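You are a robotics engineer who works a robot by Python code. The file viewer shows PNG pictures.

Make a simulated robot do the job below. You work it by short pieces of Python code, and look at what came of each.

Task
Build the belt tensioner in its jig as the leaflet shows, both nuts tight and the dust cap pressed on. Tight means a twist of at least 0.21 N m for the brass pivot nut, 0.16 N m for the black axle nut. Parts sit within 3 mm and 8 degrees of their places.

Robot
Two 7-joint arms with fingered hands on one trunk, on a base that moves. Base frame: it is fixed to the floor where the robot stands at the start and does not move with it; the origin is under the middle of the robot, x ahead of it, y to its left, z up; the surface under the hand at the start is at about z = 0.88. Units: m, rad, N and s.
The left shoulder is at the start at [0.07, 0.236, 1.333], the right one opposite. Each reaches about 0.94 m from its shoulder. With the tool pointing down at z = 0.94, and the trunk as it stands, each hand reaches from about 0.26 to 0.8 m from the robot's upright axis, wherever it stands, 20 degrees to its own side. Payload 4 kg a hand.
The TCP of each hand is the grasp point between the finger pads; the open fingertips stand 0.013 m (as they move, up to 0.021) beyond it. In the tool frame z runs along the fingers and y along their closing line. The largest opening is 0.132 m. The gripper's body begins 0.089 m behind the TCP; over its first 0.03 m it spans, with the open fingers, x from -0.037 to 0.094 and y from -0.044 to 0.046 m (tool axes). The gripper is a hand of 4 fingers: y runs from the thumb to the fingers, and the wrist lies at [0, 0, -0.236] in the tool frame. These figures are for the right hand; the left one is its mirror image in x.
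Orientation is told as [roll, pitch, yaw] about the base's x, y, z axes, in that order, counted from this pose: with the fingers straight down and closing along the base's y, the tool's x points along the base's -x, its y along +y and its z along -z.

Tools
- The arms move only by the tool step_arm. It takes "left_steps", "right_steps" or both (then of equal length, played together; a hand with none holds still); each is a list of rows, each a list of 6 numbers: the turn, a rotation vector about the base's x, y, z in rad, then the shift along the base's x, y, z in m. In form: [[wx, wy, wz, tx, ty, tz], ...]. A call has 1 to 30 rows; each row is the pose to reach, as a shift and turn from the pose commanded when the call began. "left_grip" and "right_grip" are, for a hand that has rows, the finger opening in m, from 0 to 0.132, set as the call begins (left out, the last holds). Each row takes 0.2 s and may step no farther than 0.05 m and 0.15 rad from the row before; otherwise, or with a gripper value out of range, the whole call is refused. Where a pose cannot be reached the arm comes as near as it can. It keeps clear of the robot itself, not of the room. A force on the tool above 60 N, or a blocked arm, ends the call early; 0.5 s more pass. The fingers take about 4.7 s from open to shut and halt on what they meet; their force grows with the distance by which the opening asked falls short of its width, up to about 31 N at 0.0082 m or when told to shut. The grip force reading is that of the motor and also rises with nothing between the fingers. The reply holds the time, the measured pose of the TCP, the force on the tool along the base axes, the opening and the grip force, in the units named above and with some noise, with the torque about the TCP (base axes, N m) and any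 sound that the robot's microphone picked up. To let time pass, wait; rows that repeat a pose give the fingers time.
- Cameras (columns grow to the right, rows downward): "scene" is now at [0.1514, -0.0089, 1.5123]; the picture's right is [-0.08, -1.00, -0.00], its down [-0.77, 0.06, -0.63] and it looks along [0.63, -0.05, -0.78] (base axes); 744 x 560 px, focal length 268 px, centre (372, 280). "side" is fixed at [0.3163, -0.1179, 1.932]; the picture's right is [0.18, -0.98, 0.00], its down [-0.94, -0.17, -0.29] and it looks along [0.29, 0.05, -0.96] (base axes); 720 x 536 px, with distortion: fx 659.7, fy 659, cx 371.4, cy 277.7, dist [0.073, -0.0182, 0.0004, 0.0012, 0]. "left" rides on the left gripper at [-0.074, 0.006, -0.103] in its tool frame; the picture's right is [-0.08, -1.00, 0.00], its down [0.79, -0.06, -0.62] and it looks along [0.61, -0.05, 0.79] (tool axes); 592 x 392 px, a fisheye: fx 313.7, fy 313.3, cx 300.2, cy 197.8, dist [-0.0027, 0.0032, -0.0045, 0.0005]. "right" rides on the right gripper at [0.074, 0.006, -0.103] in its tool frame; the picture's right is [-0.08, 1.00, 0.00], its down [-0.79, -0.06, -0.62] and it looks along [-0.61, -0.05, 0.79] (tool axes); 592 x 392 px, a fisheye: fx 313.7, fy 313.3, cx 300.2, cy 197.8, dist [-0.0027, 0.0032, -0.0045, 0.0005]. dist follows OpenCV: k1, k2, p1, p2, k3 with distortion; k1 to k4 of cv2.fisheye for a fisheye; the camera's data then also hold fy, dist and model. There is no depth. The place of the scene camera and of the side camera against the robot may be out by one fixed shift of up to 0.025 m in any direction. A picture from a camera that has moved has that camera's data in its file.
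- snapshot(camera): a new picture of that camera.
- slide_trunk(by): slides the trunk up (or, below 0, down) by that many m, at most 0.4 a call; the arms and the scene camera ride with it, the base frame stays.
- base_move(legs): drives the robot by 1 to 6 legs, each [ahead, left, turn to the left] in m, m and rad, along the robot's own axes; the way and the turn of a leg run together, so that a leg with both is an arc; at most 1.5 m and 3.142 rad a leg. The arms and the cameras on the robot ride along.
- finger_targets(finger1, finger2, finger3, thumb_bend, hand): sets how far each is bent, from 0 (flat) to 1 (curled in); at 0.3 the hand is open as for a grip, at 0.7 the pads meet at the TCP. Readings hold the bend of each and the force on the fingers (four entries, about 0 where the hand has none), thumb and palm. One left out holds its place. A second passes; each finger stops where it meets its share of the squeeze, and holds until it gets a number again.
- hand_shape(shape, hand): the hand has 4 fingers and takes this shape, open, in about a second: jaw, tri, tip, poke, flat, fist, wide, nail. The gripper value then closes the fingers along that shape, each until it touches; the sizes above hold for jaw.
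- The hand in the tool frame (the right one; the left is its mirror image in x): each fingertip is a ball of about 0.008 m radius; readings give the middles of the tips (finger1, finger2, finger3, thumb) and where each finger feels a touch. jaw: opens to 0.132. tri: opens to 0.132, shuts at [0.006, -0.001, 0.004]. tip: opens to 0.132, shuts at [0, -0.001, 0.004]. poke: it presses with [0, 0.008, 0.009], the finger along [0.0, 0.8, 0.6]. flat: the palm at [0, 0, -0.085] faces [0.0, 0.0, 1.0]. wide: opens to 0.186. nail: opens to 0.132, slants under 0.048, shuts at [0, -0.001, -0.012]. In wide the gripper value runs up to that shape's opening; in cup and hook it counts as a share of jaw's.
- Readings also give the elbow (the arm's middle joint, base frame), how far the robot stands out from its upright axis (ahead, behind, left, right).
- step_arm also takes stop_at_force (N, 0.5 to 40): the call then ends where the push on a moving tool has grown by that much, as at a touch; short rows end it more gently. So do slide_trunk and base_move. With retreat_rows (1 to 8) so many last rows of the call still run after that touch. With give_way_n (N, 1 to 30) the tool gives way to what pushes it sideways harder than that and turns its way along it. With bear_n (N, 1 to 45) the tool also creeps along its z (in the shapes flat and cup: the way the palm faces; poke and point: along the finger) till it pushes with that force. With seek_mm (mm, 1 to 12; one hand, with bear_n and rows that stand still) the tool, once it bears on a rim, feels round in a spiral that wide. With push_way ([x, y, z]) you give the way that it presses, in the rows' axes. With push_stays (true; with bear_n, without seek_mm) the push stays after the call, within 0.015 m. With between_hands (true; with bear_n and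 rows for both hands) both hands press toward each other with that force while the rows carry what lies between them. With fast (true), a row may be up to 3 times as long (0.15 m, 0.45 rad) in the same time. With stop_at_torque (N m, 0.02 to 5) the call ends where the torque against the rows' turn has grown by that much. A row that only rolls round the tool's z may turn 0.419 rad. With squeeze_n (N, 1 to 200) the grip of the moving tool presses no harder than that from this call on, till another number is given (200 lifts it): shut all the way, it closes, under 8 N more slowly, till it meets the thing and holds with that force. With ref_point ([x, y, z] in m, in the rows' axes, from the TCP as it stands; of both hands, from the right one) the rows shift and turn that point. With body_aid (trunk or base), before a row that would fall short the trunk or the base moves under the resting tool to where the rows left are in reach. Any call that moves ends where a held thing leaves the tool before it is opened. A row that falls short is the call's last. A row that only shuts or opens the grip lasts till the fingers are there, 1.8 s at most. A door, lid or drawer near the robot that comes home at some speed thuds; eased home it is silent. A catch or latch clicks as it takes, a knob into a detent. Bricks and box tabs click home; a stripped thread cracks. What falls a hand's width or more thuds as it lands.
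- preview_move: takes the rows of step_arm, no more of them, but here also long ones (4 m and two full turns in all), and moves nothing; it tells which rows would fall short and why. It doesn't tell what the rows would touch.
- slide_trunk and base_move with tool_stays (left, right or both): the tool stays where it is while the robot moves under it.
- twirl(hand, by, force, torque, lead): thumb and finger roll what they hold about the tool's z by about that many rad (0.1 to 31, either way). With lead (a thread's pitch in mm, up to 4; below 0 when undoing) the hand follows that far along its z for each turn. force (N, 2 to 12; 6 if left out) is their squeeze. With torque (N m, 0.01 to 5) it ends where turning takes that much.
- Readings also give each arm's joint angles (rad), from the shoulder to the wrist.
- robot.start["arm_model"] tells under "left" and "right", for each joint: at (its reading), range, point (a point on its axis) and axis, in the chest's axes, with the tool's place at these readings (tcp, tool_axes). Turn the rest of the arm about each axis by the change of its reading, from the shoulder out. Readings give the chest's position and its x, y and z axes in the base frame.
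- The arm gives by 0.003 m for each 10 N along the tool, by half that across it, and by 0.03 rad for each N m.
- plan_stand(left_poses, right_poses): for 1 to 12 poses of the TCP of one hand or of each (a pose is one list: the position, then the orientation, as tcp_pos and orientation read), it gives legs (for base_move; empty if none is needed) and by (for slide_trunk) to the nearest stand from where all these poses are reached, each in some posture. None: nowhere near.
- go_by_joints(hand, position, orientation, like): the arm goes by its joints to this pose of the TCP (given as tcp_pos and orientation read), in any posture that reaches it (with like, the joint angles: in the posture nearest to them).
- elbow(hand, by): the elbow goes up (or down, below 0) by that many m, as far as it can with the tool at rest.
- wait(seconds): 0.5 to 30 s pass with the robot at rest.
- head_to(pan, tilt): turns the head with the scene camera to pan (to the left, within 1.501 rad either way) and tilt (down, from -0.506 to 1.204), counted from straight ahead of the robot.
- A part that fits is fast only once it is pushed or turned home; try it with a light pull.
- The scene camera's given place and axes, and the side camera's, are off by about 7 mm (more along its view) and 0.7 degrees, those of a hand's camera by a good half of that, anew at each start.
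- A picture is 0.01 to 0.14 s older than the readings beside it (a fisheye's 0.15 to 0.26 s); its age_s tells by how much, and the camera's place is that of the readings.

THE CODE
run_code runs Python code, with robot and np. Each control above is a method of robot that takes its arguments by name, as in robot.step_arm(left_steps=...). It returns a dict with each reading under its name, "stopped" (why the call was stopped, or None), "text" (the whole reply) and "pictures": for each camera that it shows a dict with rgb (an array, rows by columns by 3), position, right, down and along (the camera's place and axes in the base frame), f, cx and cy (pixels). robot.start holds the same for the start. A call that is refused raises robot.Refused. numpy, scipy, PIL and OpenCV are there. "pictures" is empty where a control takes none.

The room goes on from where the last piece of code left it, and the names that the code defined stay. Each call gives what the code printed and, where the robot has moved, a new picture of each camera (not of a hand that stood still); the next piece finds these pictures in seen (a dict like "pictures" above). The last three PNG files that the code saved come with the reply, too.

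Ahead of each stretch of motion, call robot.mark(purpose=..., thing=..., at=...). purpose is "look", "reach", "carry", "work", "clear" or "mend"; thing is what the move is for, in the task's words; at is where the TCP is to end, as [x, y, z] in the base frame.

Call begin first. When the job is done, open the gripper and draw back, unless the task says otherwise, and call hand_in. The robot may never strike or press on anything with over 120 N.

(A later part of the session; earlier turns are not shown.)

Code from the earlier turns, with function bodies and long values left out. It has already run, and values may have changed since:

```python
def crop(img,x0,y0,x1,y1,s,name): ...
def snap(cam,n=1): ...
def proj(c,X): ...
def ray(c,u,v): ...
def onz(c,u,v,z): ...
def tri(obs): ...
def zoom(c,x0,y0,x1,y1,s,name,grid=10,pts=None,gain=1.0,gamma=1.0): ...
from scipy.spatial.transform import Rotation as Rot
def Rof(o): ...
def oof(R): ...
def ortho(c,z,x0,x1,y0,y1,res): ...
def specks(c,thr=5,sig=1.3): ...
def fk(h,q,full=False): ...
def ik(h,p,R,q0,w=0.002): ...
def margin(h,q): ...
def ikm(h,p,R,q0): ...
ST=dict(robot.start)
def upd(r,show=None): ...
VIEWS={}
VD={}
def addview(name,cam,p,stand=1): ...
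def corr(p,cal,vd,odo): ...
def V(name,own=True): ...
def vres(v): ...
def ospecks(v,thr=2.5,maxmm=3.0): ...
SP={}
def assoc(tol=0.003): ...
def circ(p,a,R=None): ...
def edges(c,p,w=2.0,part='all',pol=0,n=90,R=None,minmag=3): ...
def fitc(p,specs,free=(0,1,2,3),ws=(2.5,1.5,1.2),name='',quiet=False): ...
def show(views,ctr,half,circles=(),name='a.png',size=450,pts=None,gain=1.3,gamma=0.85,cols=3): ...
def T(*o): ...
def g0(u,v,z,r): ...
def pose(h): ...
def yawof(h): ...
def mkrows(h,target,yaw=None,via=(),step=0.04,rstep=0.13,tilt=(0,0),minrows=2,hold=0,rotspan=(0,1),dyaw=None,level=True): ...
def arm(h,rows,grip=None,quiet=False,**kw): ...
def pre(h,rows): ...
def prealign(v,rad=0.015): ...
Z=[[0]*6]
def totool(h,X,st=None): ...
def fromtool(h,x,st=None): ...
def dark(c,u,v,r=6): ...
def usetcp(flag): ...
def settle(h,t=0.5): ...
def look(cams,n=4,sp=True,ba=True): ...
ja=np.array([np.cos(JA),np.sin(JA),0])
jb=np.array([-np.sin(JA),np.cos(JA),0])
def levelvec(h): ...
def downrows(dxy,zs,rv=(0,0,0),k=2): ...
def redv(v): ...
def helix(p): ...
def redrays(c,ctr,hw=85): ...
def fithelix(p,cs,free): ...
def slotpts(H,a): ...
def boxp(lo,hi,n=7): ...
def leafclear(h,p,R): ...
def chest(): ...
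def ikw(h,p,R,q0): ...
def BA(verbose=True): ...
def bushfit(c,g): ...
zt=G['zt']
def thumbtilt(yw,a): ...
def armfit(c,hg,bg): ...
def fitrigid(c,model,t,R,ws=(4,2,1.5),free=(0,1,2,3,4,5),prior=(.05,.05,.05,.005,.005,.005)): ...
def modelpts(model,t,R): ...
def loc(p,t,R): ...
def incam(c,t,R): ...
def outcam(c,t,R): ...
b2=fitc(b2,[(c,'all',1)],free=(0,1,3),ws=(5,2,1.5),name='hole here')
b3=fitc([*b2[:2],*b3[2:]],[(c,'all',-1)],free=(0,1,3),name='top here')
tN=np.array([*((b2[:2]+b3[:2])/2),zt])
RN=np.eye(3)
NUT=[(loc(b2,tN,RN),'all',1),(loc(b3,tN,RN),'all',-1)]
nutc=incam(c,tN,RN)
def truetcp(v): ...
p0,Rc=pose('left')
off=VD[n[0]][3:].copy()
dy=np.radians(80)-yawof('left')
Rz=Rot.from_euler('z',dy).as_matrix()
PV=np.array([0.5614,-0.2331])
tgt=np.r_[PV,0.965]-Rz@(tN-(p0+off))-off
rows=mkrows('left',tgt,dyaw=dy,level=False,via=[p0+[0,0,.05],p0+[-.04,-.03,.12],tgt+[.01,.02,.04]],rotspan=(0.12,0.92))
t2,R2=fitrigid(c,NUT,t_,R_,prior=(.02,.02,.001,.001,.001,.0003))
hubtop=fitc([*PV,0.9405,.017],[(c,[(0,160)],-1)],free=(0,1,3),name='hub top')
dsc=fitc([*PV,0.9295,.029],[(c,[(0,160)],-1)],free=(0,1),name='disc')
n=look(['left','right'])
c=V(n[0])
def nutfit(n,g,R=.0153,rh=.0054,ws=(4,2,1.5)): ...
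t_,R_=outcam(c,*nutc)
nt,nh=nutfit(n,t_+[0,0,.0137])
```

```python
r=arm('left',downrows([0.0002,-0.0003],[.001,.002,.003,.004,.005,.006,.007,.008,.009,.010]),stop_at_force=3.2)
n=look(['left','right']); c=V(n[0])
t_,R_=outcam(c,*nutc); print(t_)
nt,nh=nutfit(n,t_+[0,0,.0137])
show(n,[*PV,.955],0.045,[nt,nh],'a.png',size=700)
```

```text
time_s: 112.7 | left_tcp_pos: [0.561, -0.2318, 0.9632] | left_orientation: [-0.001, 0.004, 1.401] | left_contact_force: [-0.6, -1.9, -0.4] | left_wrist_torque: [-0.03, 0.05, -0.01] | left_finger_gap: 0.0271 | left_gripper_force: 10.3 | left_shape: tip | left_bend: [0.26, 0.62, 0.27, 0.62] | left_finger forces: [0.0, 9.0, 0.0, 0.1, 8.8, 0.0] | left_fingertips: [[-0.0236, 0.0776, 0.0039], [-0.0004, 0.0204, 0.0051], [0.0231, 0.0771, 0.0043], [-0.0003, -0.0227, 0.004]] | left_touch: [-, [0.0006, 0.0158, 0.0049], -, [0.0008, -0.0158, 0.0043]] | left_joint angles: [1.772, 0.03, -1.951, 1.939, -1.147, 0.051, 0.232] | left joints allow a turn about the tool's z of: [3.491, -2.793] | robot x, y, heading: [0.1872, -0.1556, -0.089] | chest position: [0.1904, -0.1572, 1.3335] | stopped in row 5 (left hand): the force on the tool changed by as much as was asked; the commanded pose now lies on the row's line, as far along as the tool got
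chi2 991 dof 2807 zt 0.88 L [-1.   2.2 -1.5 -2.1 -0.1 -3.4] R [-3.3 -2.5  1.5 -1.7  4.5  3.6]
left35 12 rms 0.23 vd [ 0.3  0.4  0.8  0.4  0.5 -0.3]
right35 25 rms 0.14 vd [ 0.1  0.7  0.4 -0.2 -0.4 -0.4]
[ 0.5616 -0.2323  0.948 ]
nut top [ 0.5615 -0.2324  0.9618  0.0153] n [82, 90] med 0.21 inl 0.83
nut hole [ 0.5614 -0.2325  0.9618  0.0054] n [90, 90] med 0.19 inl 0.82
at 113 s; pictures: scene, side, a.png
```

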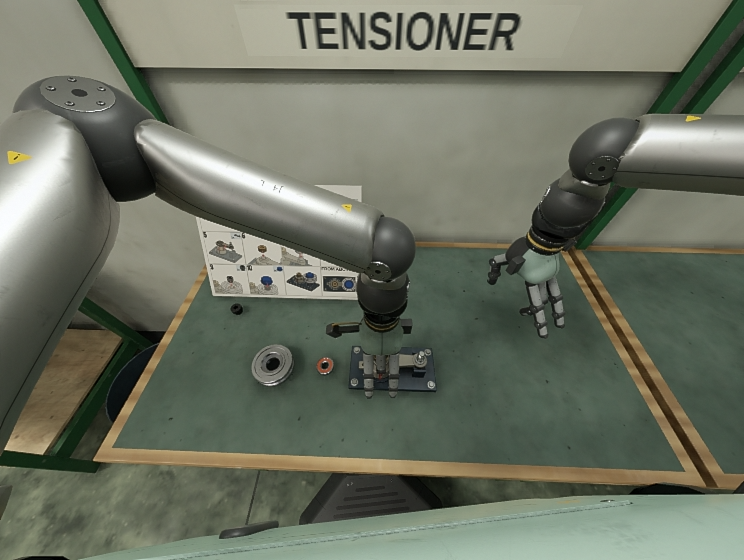

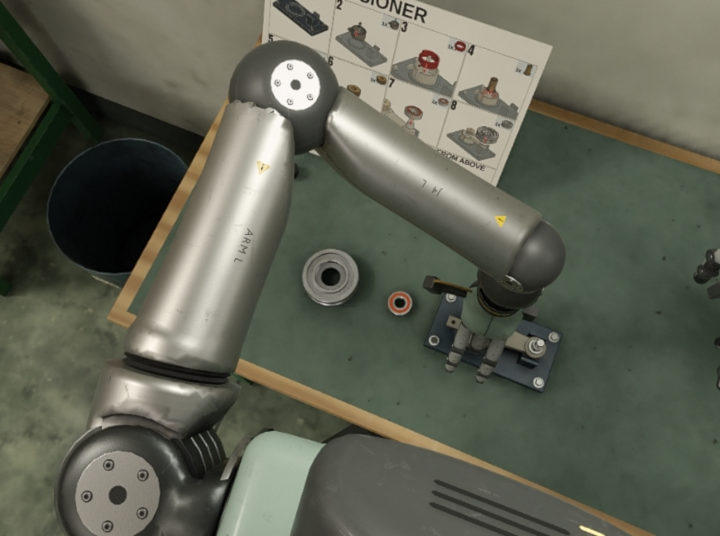

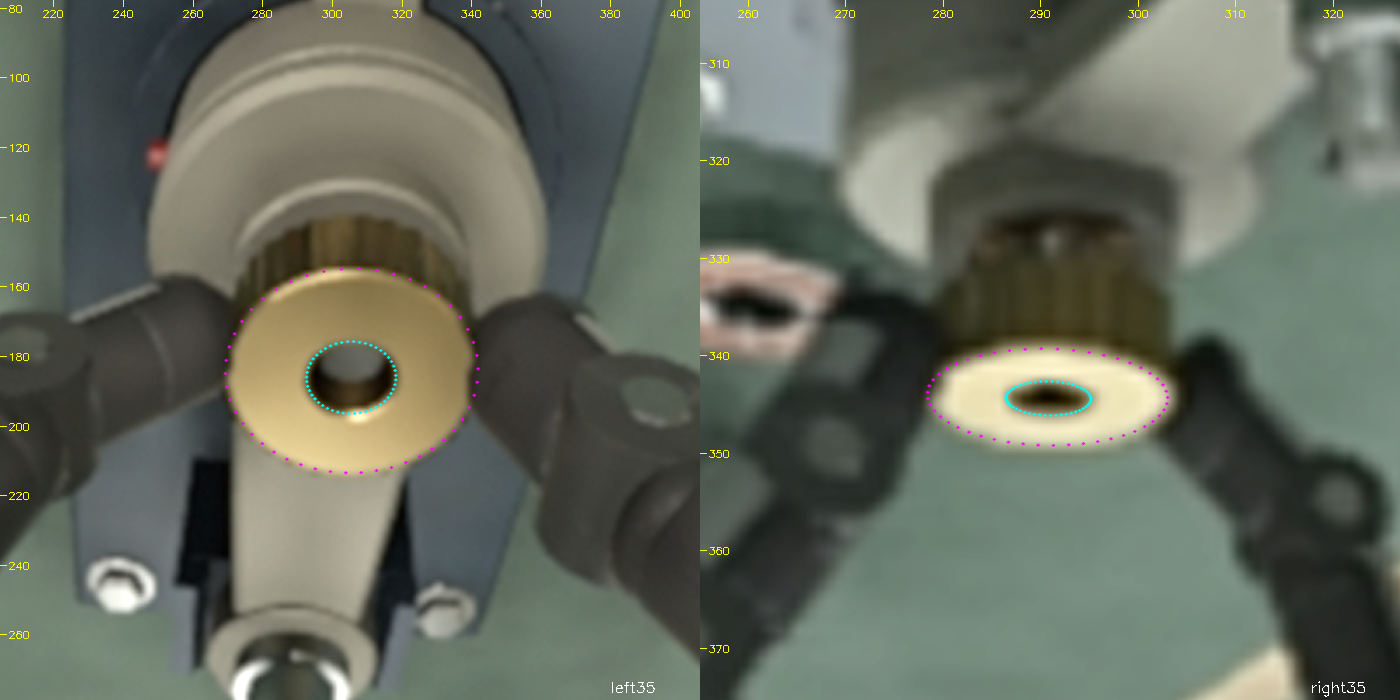

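```python
robot.mark(purpose='work',thing='the brass pivot nut',at=[float(PV[0]),float(PV[1]),0.955])
r=arm('left',[[0,0,0,0,-0.0008,-0.0007]],quiet=True); print(ST['left_contact_force'])
r=upd(robot.twirl(hand='left',by=6.28,force=8,torque=0.25,lead=1.5),'left')
n=look(['left','right']); c=V(n[0])
nt,nh=nutfit(n,nt[:3]-[0,0,.0015]); print(truetcp(n[0]))
show(n,[*PV,.955],0.045,[nt,nh],'a.png',size=700)
```

```text
[0.2, -1.4, 0.2]
time_s: 129.6 | left_tcp_pos: [0.5616, -0.2334, 0.9624] | left_orientation: [0.006, 0.0, -1.742] | left_contact_force: [-0.4, 0.6, 0.2] | left_mean force: [0.01, 0.13, -0.07] | left_wrist_torque: [0.03, 0.04, -0.01] | left_finger_gap: 0.036 | left_gripper_force: 0.0 | left_shape: tip | left_bend: [0.04, 0.59, 0.04, 0.59] | left_finger forces: [0.0, 0.0, 0.1, 0.1, 0.0, 0.0] | left_fingertips: [[-0.0233, 0.0985, -0.009], [-0.0005, 0.0276, 0.0059], [0.0231, 0.0984, -0.0084], [0.0, -0.029, 0.0037]] | left_joint angles: [1.913, -0.049, -2.091, 1.951, -0.956, 0.122, -2.841] | robot x, y, heading: [0.1872, -0.1556, -0.089] | chest position: [0.1905, -0.157, 1.3336] | fingers rolled: 6.283 | strokes: 3
chi2 1022 dof 2869 zt 0.88 L [-1.1  2.3 -1.7 -2.1 -0.2 -3.4] R [-3.3 -2.4  1.5 -1.7  4.5  3.6]
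left36 7 rms 0.32 vd [ 0.7 -0.7  1.9 -0.4  0.2 -0.3]
right36 24 rms 0.16 vd [ 0.   0.4  0.4 -0.3 -0.4 -0.2]
nut top [ 0.5603 -0.2327  0.96    0.0153] n [85, 90] med 0.19 inl 0.85
nut hole [ 0.5606 -0.2327  0.9601  0.0054] n [67, 90] med 0.26 inl 0.71
[ 0.5612 -0.2332  0.9621]
at 130 s; pictures: scene, left, side, a.png
```

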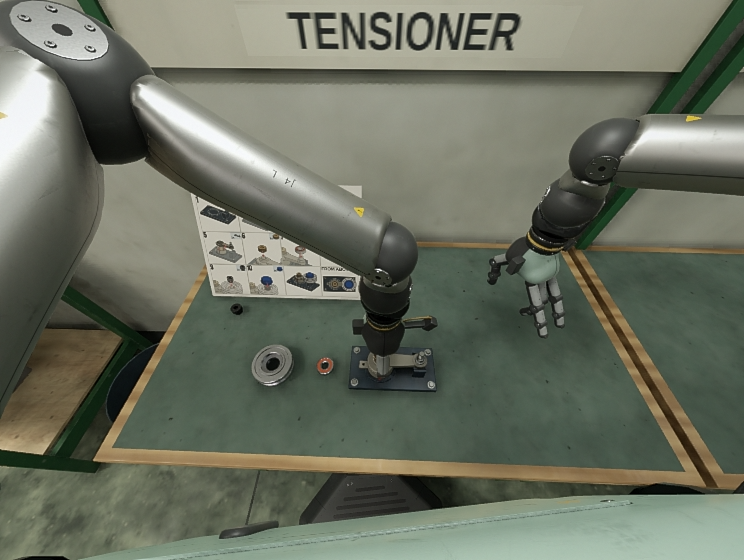

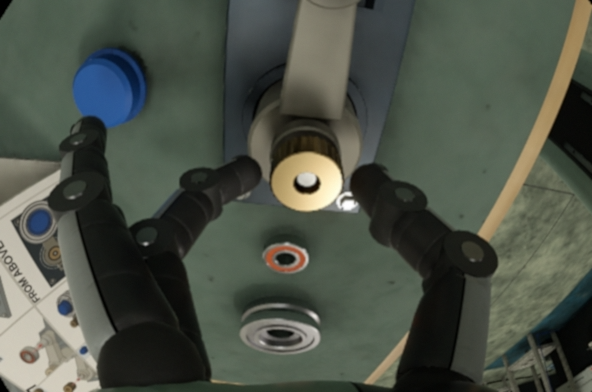

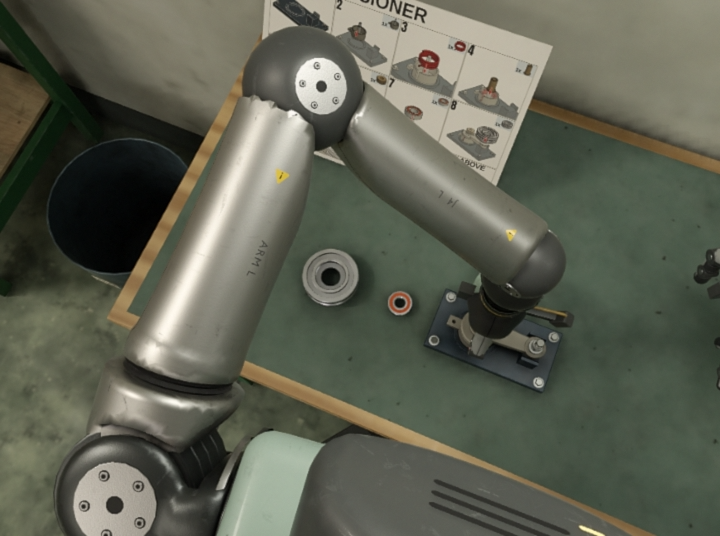

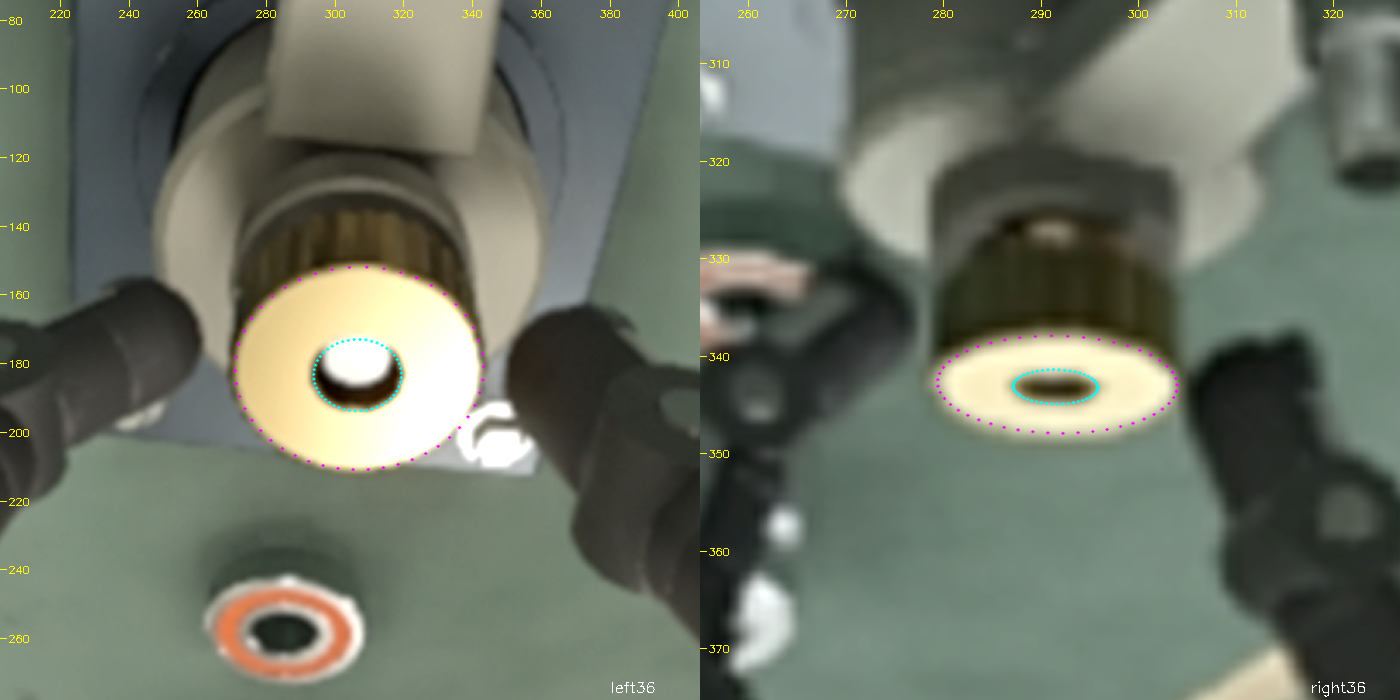

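```python
def brief(h): print({k:ST.get(h+'_'+k) for k in ['tcp_pos','orientation','contact_force','wrist_torque','finger_gap','finger forces']},'q7',ST[h+'_joint angles'][6],'t',ST['time_s'],ST['stopped'],[l for l in ST['text'].split('\n') if 'sound' in l or 'heard' in l])
def turnrows(a,dz,step=0.40):
    n=int(np.ceil(abs(a)/step-1e-9)); return [[0,0,a*(i+1)/n,0,0,dz*(i+1)/n] for i in range(n)]
def turn(h,a,dz,step=0.40,**kw):
    try: return arm(h,turnrows(a,dz,step),quiet=True,**kw)
    except robot.Refused as e: print('refused',e); raise
pre('left',turnrows(3.8,-0.0018))
r=turn('left',3.8,-0.0018); brief('left')
```

```text
10 rows: every row is in reach
left fingertips at the last pose, as now bent (base frame): [[0.463, -0.26, 0.97], [0.537, -0.247, 0.954], [0.485, -0.301, 0.97], [0.587, -0.22, 0.956]]
{'tcp_pos': [0.5617, -0.2339, 0.9616], 'orientation': [0.003, -0.004, 2.06], 'contact_force': [-0.6, 0.4, -0.1], 'wrist_torque': [-0.02, -0.02, 0.0], 'finger_gap': 0.0361, 'finger forces': [0.1, 0.0, 0.0, 0.0, 0.1, 0.0]} q7 0.876 t 132.1 None []
at 132 s; pictures: scene, left, side
```

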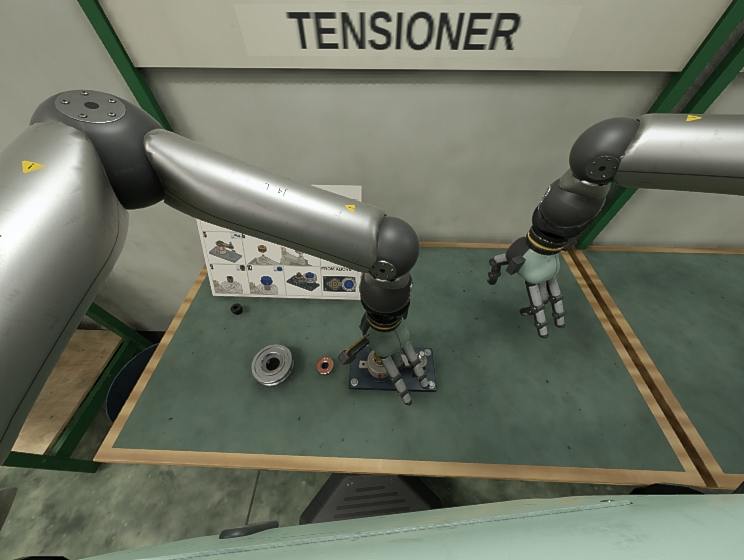

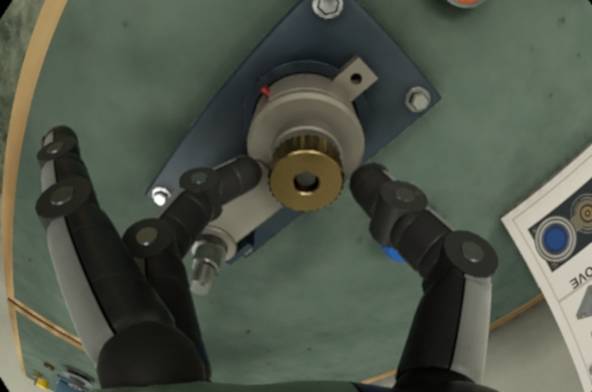

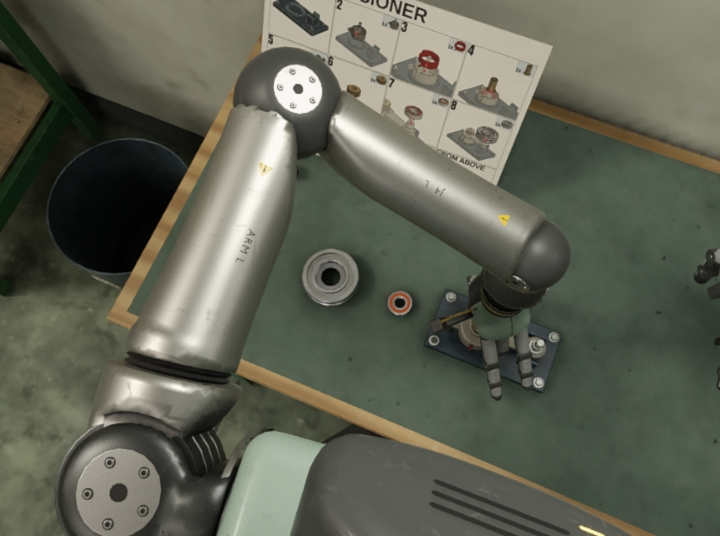

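```python
def stroke(h,a,sq,lim,lead=0.0015):
    arm(h,Z,grip=0.0,squeeze_n=sq,quiet=True); brief(h)
    turn(h,-a,-lead*a/6.283,stop_at_torque=lim); brief(h)
    return ST['stopped']
s=stroke('left',3.6,8,0.12)
n=look(['left','right']); nt,nh=nutfit(n,nt[:3]-[0,0,.0009]); print(truetcp(n[0]))
show(n,[*PV,.955],0.045,[nt,nh],'a.png',size=700)
```

```text
{'tcp_pos': [0.5617, -0.2337, 0.9612], 'orientation': [0.005, -0.003, 2.057], 'contact_force': [-0.4, -0.1, 0.2], 'wrist_torque': [-0.02, 0.01, 0.0], 'finger_gap': 0.0262, 'finger forces': [0.0, 7.7, 0.1, 0.0, 7.1, 0.1]} q7 0.869 t 133.4 None []
{'tcp_pos': [0.5612, -0.2326, 0.9588], 'orientation': [0.009, 0.003, -1.545], 'contact_force': [0.6, 2.7, 2.0], 'wrist_torque': [0.0, -0.03, 0.03], 'finger_gap': 0.0266, 'finger forces': [0.0, 8.5, 0.0, 0.0, 8.2, 0.1]} q7 -2.56 t 135.7 None []
chi2 1047 dof 2923 zt 0.88 L [-1.1  2.2 -1.6 -2.1 -0.2 -3.4] R [-3.3 -2.3  1.5 -1.8  4.5  3.6]
left37 0 rms 0 vd [0. 0. 0. 0. 0. 0.]
right37 27 rms 0.21 vd [-0.4  0.7  0.4  0.3  0.2 -0.1]
nut top [ 0.5605 -0.2331  0.959   0.0153] n [85, 90] med 0.21 inl 0.85
nut hole [ 0.5607 -0.2335  0.9596  0.0054] n [71, 90] med 0.35 inl 0.69
[ 0.5612 -0.2326  0.9588]
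at 136 s; pictures: scene, left, side, a.png
```

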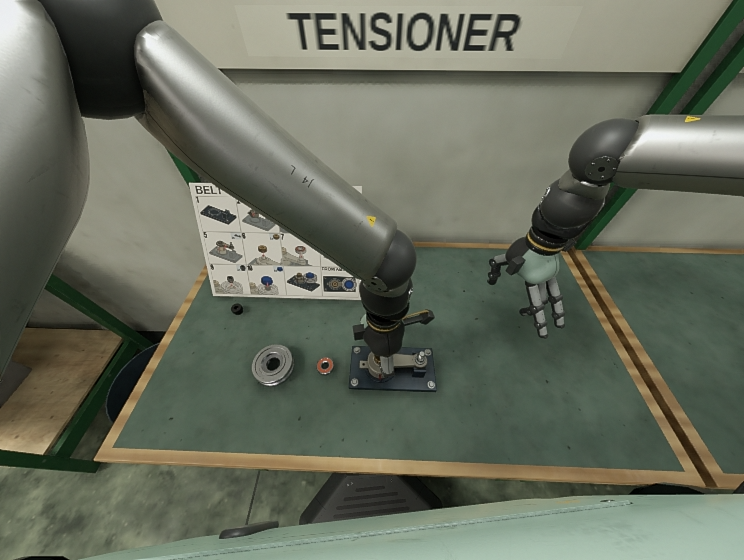

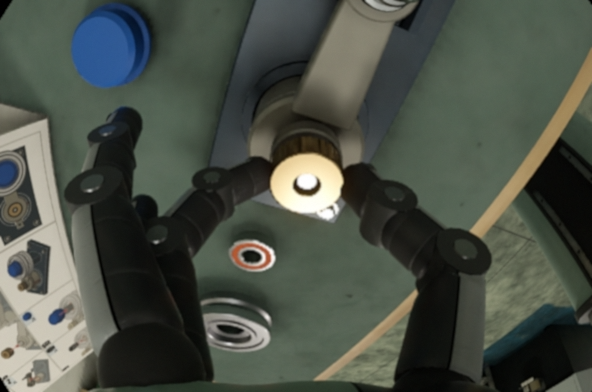

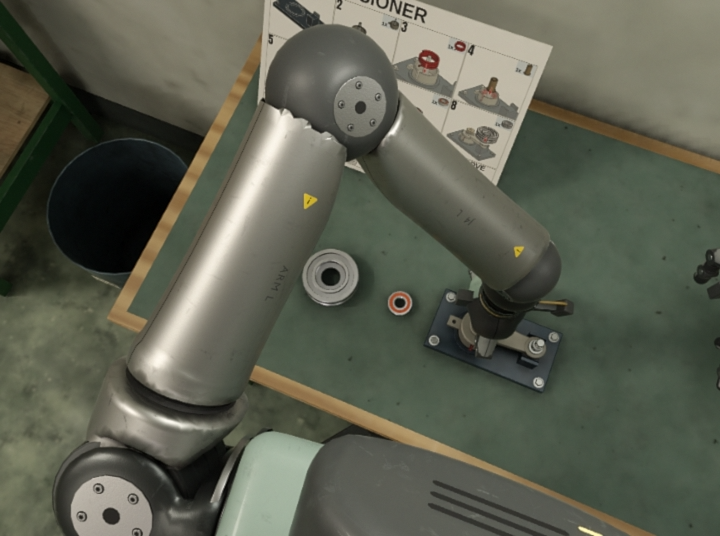

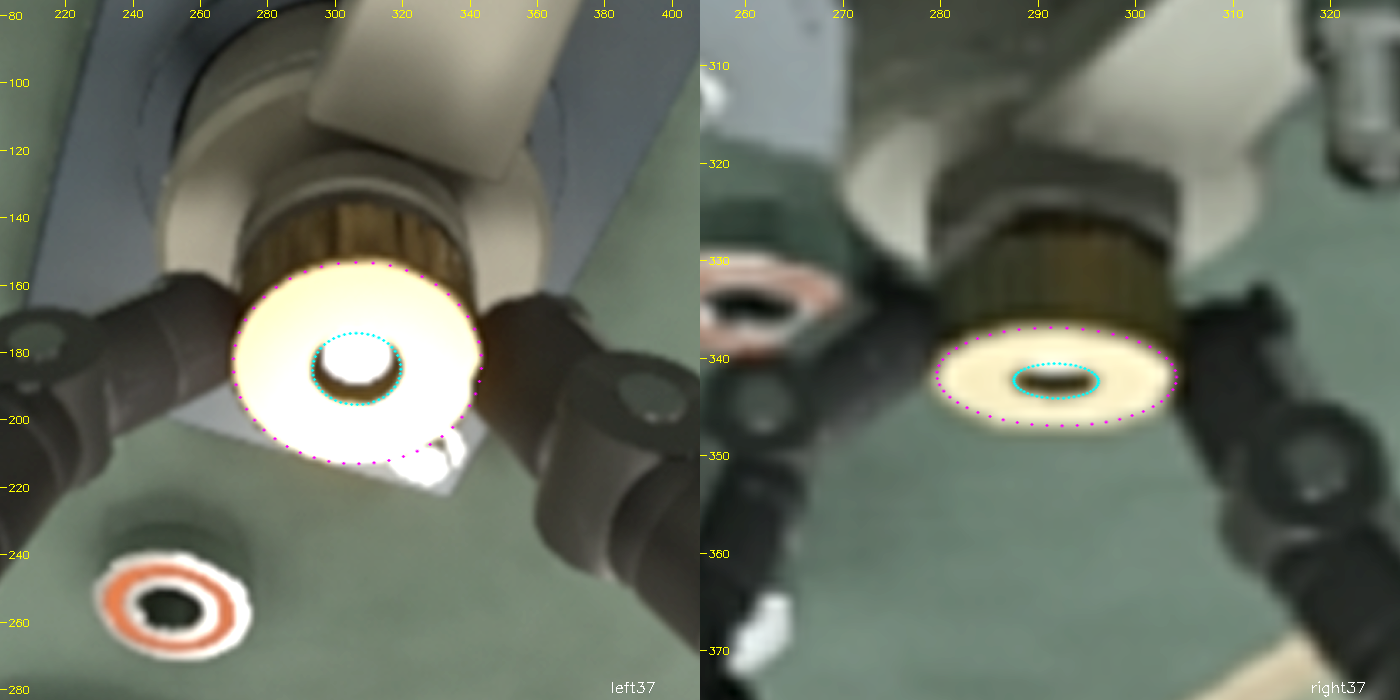

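```python
def rewind(h,yaw,gap):
    arm(h,Z,grip=gap,quiet=True)
    a=(yaw-yawof(h))%(2*np.pi); turn(h,a,0)
for i in range(7):
    rewind('left',2.2,0.038)
    if ST['stopped']: print('rewind stopped',ST['stopped']); break
    s=stroke('left',3.14,8,0.12)
    if s or abs(ST['left_wrist_torque'][2])>0.09 or np.linalg.norm(ST['left_contact_force'])>7: break
n=look(['left','right']); nt,nh=nutfit(n,[*PV,max(0.955,0.959-0.00075*(i+1))]); print(truetcp(n[0]))
show(n,[*PV,.955],0.045,[nt,nh],'a.png',size=700)
```

```text
{'tcp_pos': [0.56, -0.234, 0.9597], 'orientation': [0.001, -0.002, 2.197], 'contact_force': [-0.4, -0.1, -0.7], 'wrist_torque': [-0.02, 0.02, -0.02], 'finger_gap': 0.0291, 'finger forces': [0.0, 6.2, 0.0, 0.0, 6.7, 0.0]} q7 1.014 t 141.2 None []
{'tcp_pos': [0.5615, -0.2332, 0.9589], 'orientation': [0.012, 0.001, -0.945], 'contact_force': [0.1, -0.4, 0.6], 'wrist_torque': [-0.01, -0.03, 0.04], 'finger_gap': 0.0292, 'finger forces': [0.0, 7.0, 0.0, 0.1, 7.2, 0.0]} q7 -1.974 t 143.3 None []
{'tcp_pos': [0.5625, -0.2341, 0.9583], 'orientation': [0.009, -0.004, 2.197], 'contact_force': [0.1, -1.3, 0.6], 'wrist_torque': [-0.02, -0.02, 0.03], 'finger_gap': 0.0292, 'finger forces': [0.0, 6.9, 0.0, 0.0, 7.1, 0.0]} q7 0.995 t 148.2 None []
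{'tcp_pos': [0.5622, -0.2338, 0.9578], 'orientation': [0.007, 0.003, -0.95], 'contact_force': [-0.5, 0.2, 1.2], 'wrist_torque': [0.0, 0.03, 0.03], 'finger_gap': 0.0283, 'finger forces': [0.0, 6.7, 0.0, 0.0, 6.9, 0.1]} q7 -1.986 t 150.3 None []
{'tcp_pos': [0.5631, -0.2348, 0.9571], 'orientation': [0.008, 0.001, 2.203], 'contact_force': [0.7, 0.0, -0.6], 'wrist_torque': [-0.01, 0.02, 0.02], 'finger_gap': 0.0277, 'finger forces': [0.0, 6.6, 0.0, 0.0, 7.0, 0.0]} q7 1.002 t 155.2 None []
{'tcp_pos': [0.5602, -0.2325, 0.9568], 'orientation': [0.004, 0.0, -0.939], 'contact_force': [-1.7, 1.3, 0.4], 'wrist_torque': [0.05, -0.03, 0.04], 'finger_gap': 0.0277, 'finger forces': [0.1, 6.9, 0.0, 0.0, 7.6, 0.1]} q7 -1.976 t 157.4 None []
{'tcp_pos': [0.5611, -0.2333, 0.9571], 'orientation': [0.008, -0.007, 2.199], 'contact_force': [-0.6, 0.0, 0.6], 'wrist_torque': [0.02, 0.03, -0.02], 'finger_gap': 0.0273, 'finger forces': [0.0, 7.3, 0.0, 0.0, 7.4, 0.1]} q7 0.995 t 162.3 None []
{'tcp_pos': [0.5616, -0.2336, 0.9569], 'orientation': [0.009, 0.002, -0.941], 'contact_force': [-0.7, 0.1, 0.0], 'wrist_torque': [0.04, -0.03, 0.0], 'finger_gap': 0.0273, 'finger forces': [0.1, 7.3, 0.0, 0.0, 7.6, 0.0]} q7 -1.979 t 164.4 None []
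{'tcp_pos': [0.5609, -0.2347, 0.9552], 'orientation': [0.008, -0.003, 2.195], 'contact_force': [0.1, -1.3, -0.6], 'wrist_torque': [-0.02, 0.01, 0.01], 'finger_gap': 0.0278, 'finger forces': [0.1, 6.8, 0.0, 0.1, 6.9, 0.0]} q7 0.988 t 169.4 None []
{'tcp_pos': [0.5611, -0.234, 0.9554], 'orientation': [0.009, 0.004, -0.946], 'contact_force': [-0.1, 2.9, -0.8], 'wrist_torque': [0.04, -0.01, 0.04], 'finger_gap': 0.0263, 'finger forces': [0.0, 7.4, 0.1, 0.0, 6.5, 0.0]} q7 -1.986 t 171.5 None []
{'tcp_pos': [0.5605, -0.2343, 0.9549], 'orientation': [0.005, -0.005, 2.197], 'contact_force': [1.0, 0.8, 0.3], 'wrist_torque': [-0.02, -0.01, -0.03], 'finger_gap': 0.0274, 'finger forces': [0.0, 6.8, 0.0, 0.0, 6.6, 0.0]} q7 0.993 t 176.4 None []
{'tcp_pos': [0.5615, -0.2291, 0.958], 'orientation': [0.008, 0.01, -0.882], 'contact_force': [-1.2, 6.6, 3.9], 'wrist_torque': [0.02, 0.04, 0.07], 'finger_gap': 0.02, 'finger forces': [0.1, 6.8, 0.1, 0.0, 3.3, 0.1]} q7 -1.929 t 178.7 stopped in row 8 (left hand): the torque grew by the amount asked; the commanded pose is now the measured one []
chi2 1087 dof 2991 zt 0.88 L [-1.   2.  -1.7 -2.  -0.  -3.3] R [-3.2 -2.3  1.3 -1.7  4.5  3.7]
left38 10 rms 0.21 vd [ 0.7 -0.8 -2.  -1.   0.8  0.5]
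right38 24 rms 0.1 vd [-0.1 -1.8  0.7 -1.3 -0.4  0.1]
nut top [ 0.5588 -0.2322  0.9504  0.0153] n [5, 44] med 0.36 inl 0.59
nut hole [ 0.5588 -0.2325  0.9492  0.0054] n [15, 50] med 0.28 inl 0.66
[ 0.5605 -0.2283  0.9585]
at 179 s; pictures: scene, left, side, a.png
```

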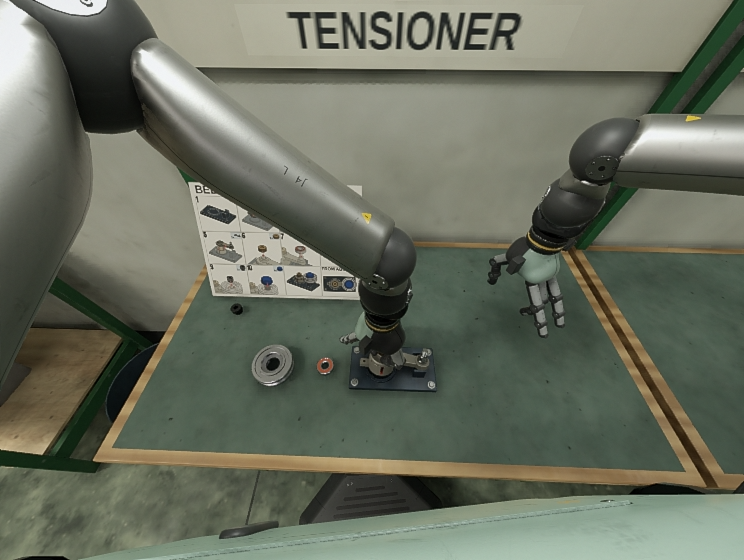

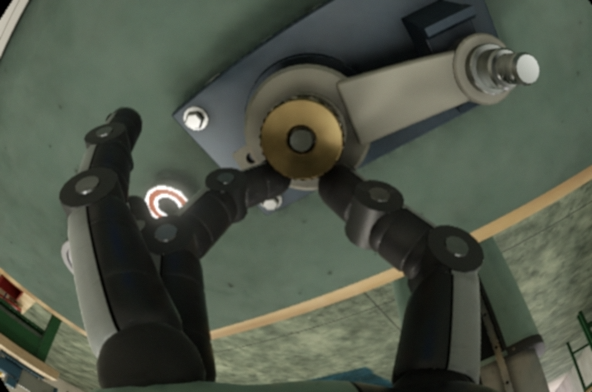

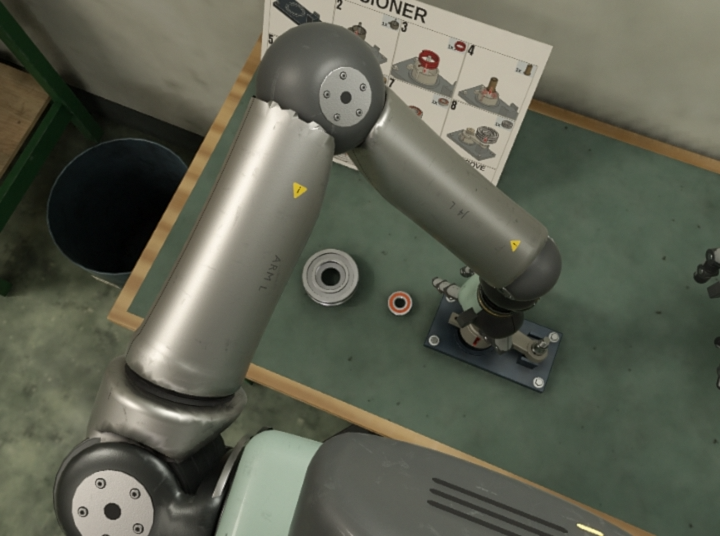

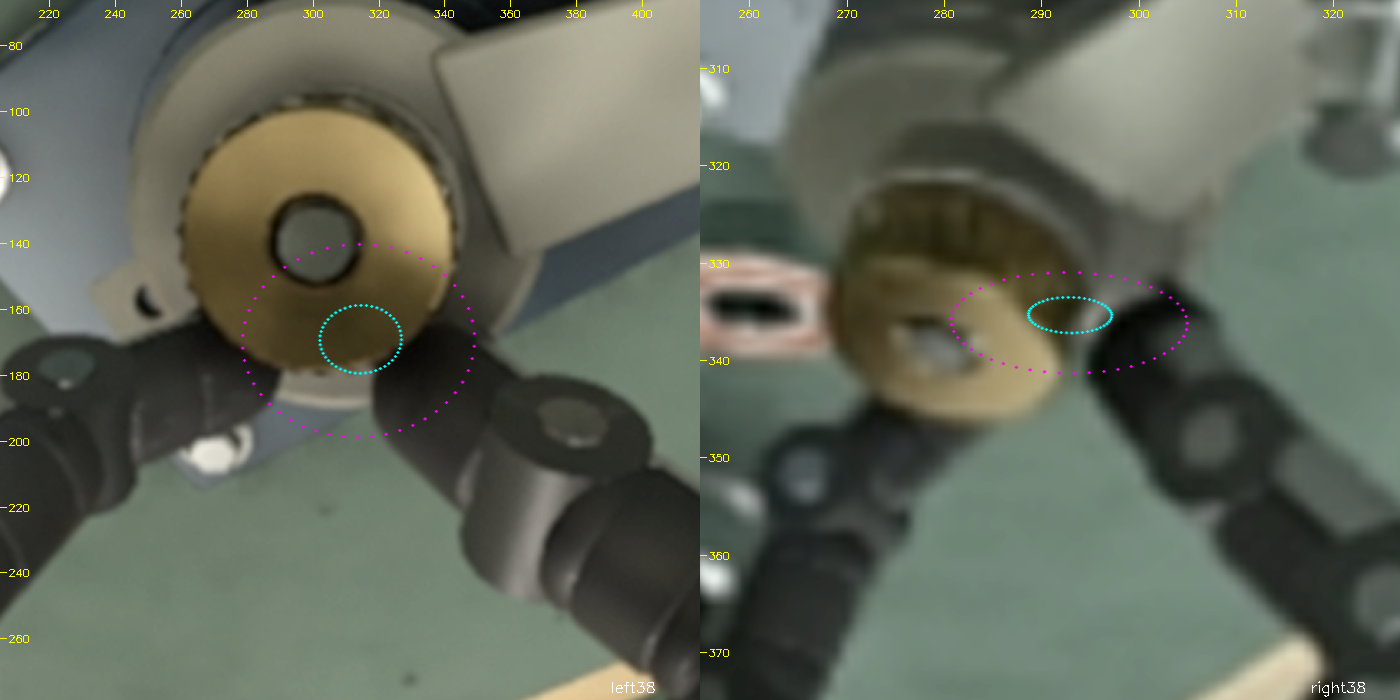

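```python
n2=look(['side','scene','left','right'],n=6,sp=False)
print(ST['left_fingertips'],ST['left_touch'],ST['left_bend'])
zoom(V(n2[2]),170,0,560,240,3,'a.png',grid=20,gain=1.6,gamma=.75)
show([n2[0],n2[1]],[0.555,-0.26,.925],0.09,[],'b.png',size=650,gain=1.6)
show([n2[3],'right31'],[0.555,-0.26,.925],0.075,[],'c.png',size=650,gain=1.7,gamma=.7)
```

```text
['side39', 'scene39', 'left39', 'right39']
[[-0.0224, 0.0778, 0.0032], [-0.0002, 0.014, 0.0039], [0.0231, 0.0844, 0.0021], [0.0004, -0.0139, 0.0016]] [None, [-0.0052, 0.0125, 0.0107], None, [0.0042, -0.0151, 0.012]] [0.27, 0.67, 0.19, 0.64]
at 179 s; pictures: a.png, b.png, c.png
```

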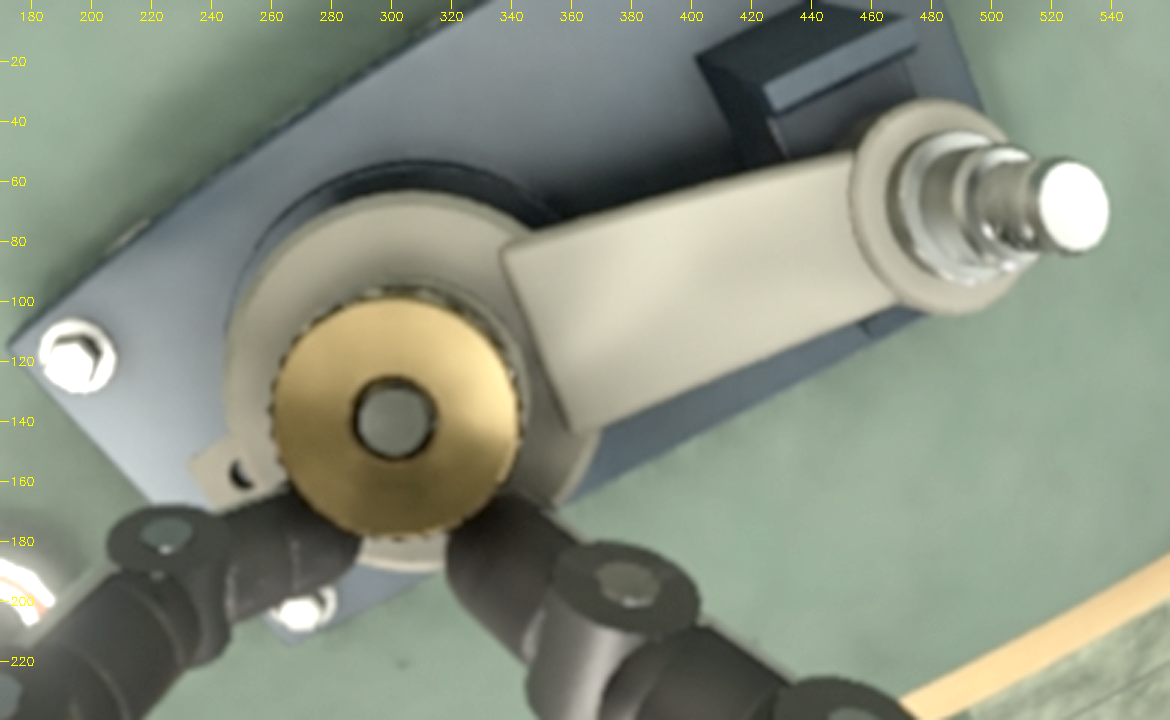

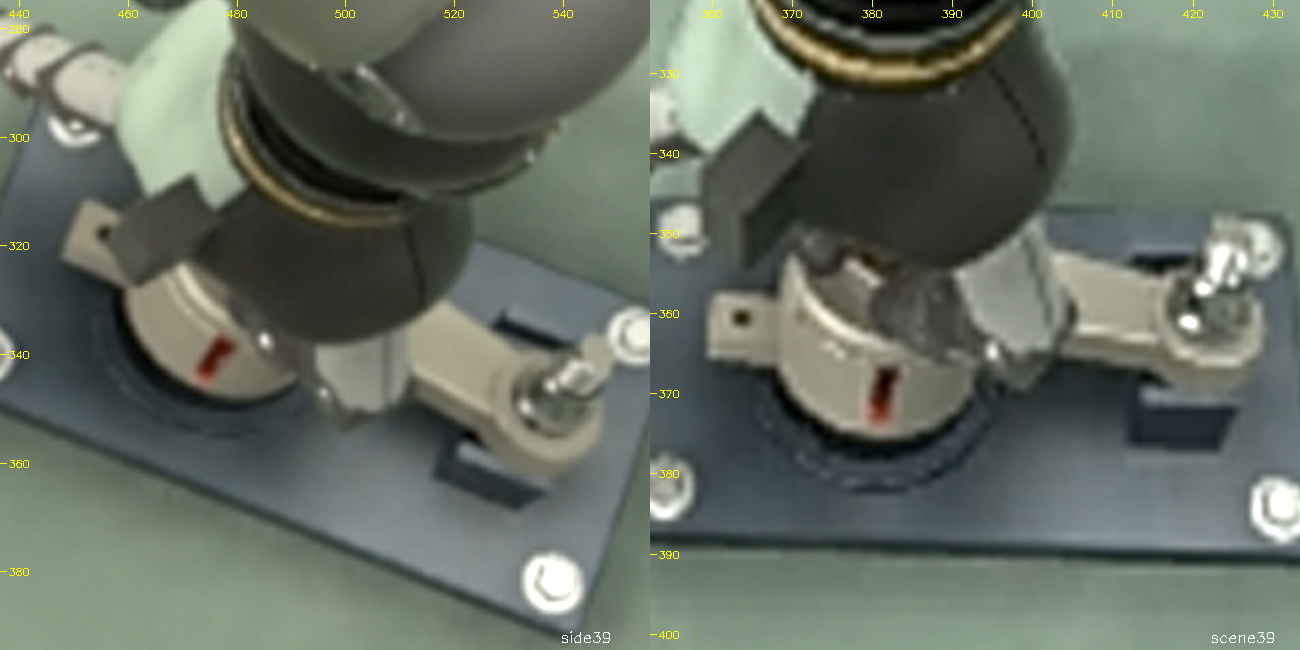

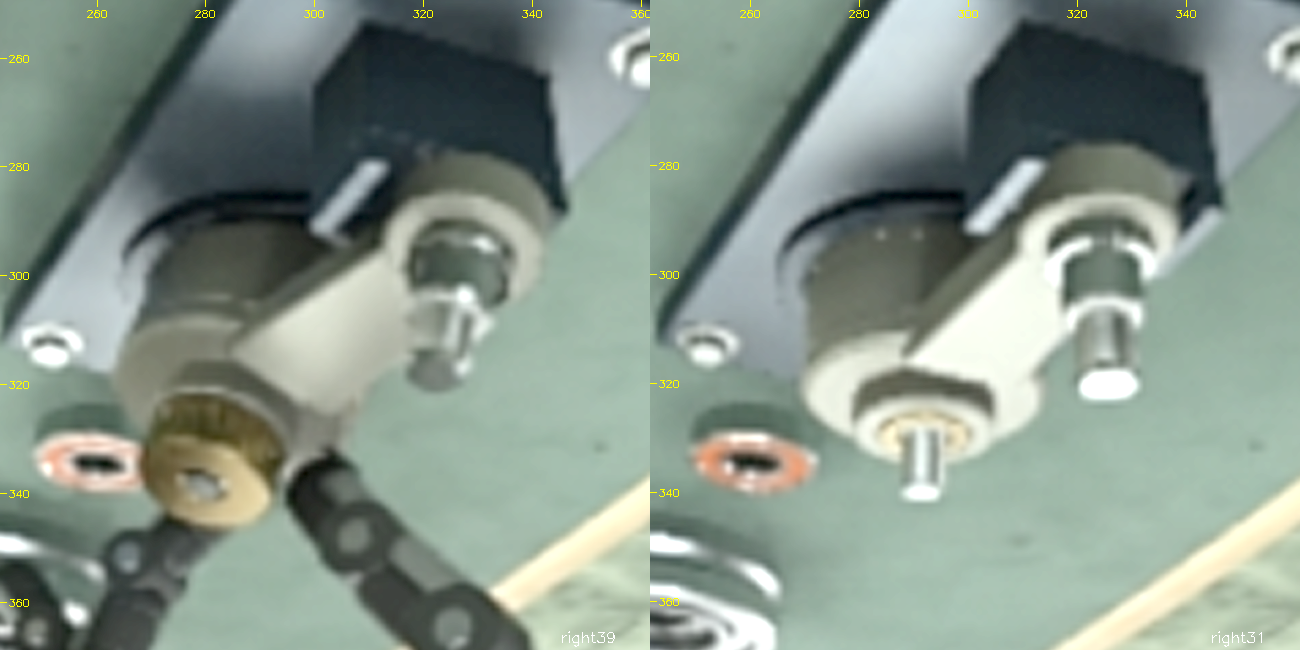

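```python
for v in ['side39','scene39']: SP[v]=ospecks(v,maxmm=4)
assoc(.003); BA(False)
N_=T(('left38',300.7,138.5),('right38',279.2,338))
A_=T(('left38',527,68.5),('right38',322.3,317.5),('side39',545.7,338.7))
B_=T(('left38',482,68.5),('right38',327,295.5))
t_=T(('left38',251,156),('side39',455.7,317.8),('scene39',363.8,360.5))
for nm,X in dict(nut=N_,axle=A_,boss=B_,tab=t_).items(): d=X-np.r_[PV,0]; print(nm,'along',round(d@-ja,4),'toward robot',round(d@jb,4),'z',round(X[2],4))
print((A_-B_)/np.linalg.norm(A_-B_))
```

```text
tri [ 0.5779 -0.2438  0.9608] [0.0001 0.0001]
tri [ 0.5495 -0.3241  0.9727] [0.0005 0.001  0.0012]
tri [ 0.5402 -0.3185  0.9399] [0.0002 0.0002]
tri [ 0.5732 -0.1973  0.9124] [0.0005 0.0005 0.0003]
nut along 0.0069 toward robot -0.0184 z 0.9608
axle along 0.0915 toward robot -0.0076 z 0.9727
boss along 0.0879 toward robot 0.0027 z 0.9399
tab along -0.0375 toward robot -0.0039 z 0.9124
[ 0.268  -0.1631  0.9495]
at 179 s; pictures: none, as the robot has not moved
```

```python
p0=pose('left')[0]
robot.mark(purpose='mend',thing='the housing leaning in the jig',at=[float(a) for a in p0])
r=arm('left',Z*2,grip=0.052)
n=look(['left','right','side','scene'],n=5)
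zoom(V(n[0]),170,0,560,260,3,'a.png',grid=20,gain=1.6,gamma=.75)
show(n[1:],[0.555,-0.265,.925],0.085,[],'b.png',gain=1.6)
```

```text
time_s: 181.1 | left_tcp_pos: [0.5613, -0.2266, 0.9597] | left_orientation: [0.014, 0.013, -0.888] | left_contact_force: [0.4, 0.0, 0.4] | left_mean force: [-0.07, 1.03, 0.14] | left_wrist_torque: [0.01, -0.01, 0.01] | left_finger_gap: 0.0528 | left_gripper_force: 0.0 | left_shape: tip | left_bend: [0.01, 0.54, 0.02, 0.54] | left_finger forces: [0.0, 0.0, 0.0, 0.0, 0.0, 0.0] | left_fingertips: [[-0.0229, 0.1032, -0.0134], [-0.0002, 0.035, 0.0044], [0.0235, 0.1014, -0.011], [-0.0001, -0.0354, 0.0031]] | left_joint angles: [2.019, -0.117, -2.206, 1.969, -0.799, 0.182, -1.936] | left joints allow a turn about the tool's z of: [1.222, -5.061] | robot x, y, heading: [0.1872, -0.1556, -0.089] | chest position: [0.192, -0.1561, 1.3329]
chi2 1183 dof 3371 zt 0.88 L [-1.2  2.2 -1.7 -2.  -0.  -3.3] R [-3.3 -2.2  1.2 -1.8  4.5  3.7]
left40 10 rms 0.13 vd [ 0.7  1.5  1.  -0.6  0.  -0.3]
right40 23 rms 0.16 vd [-0.   0.5  0.6 -0.7  0.1 -0.1]
side40 30 rms 0.08 vd [0. 0. 0. 0. 0. 0.]
scene40 49 rms 0.13 vd [-0.  -0.  -0.  -0.1 -0.   0. ]
at 181 s; pictures: scene, left, side, a.png, b.png
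```

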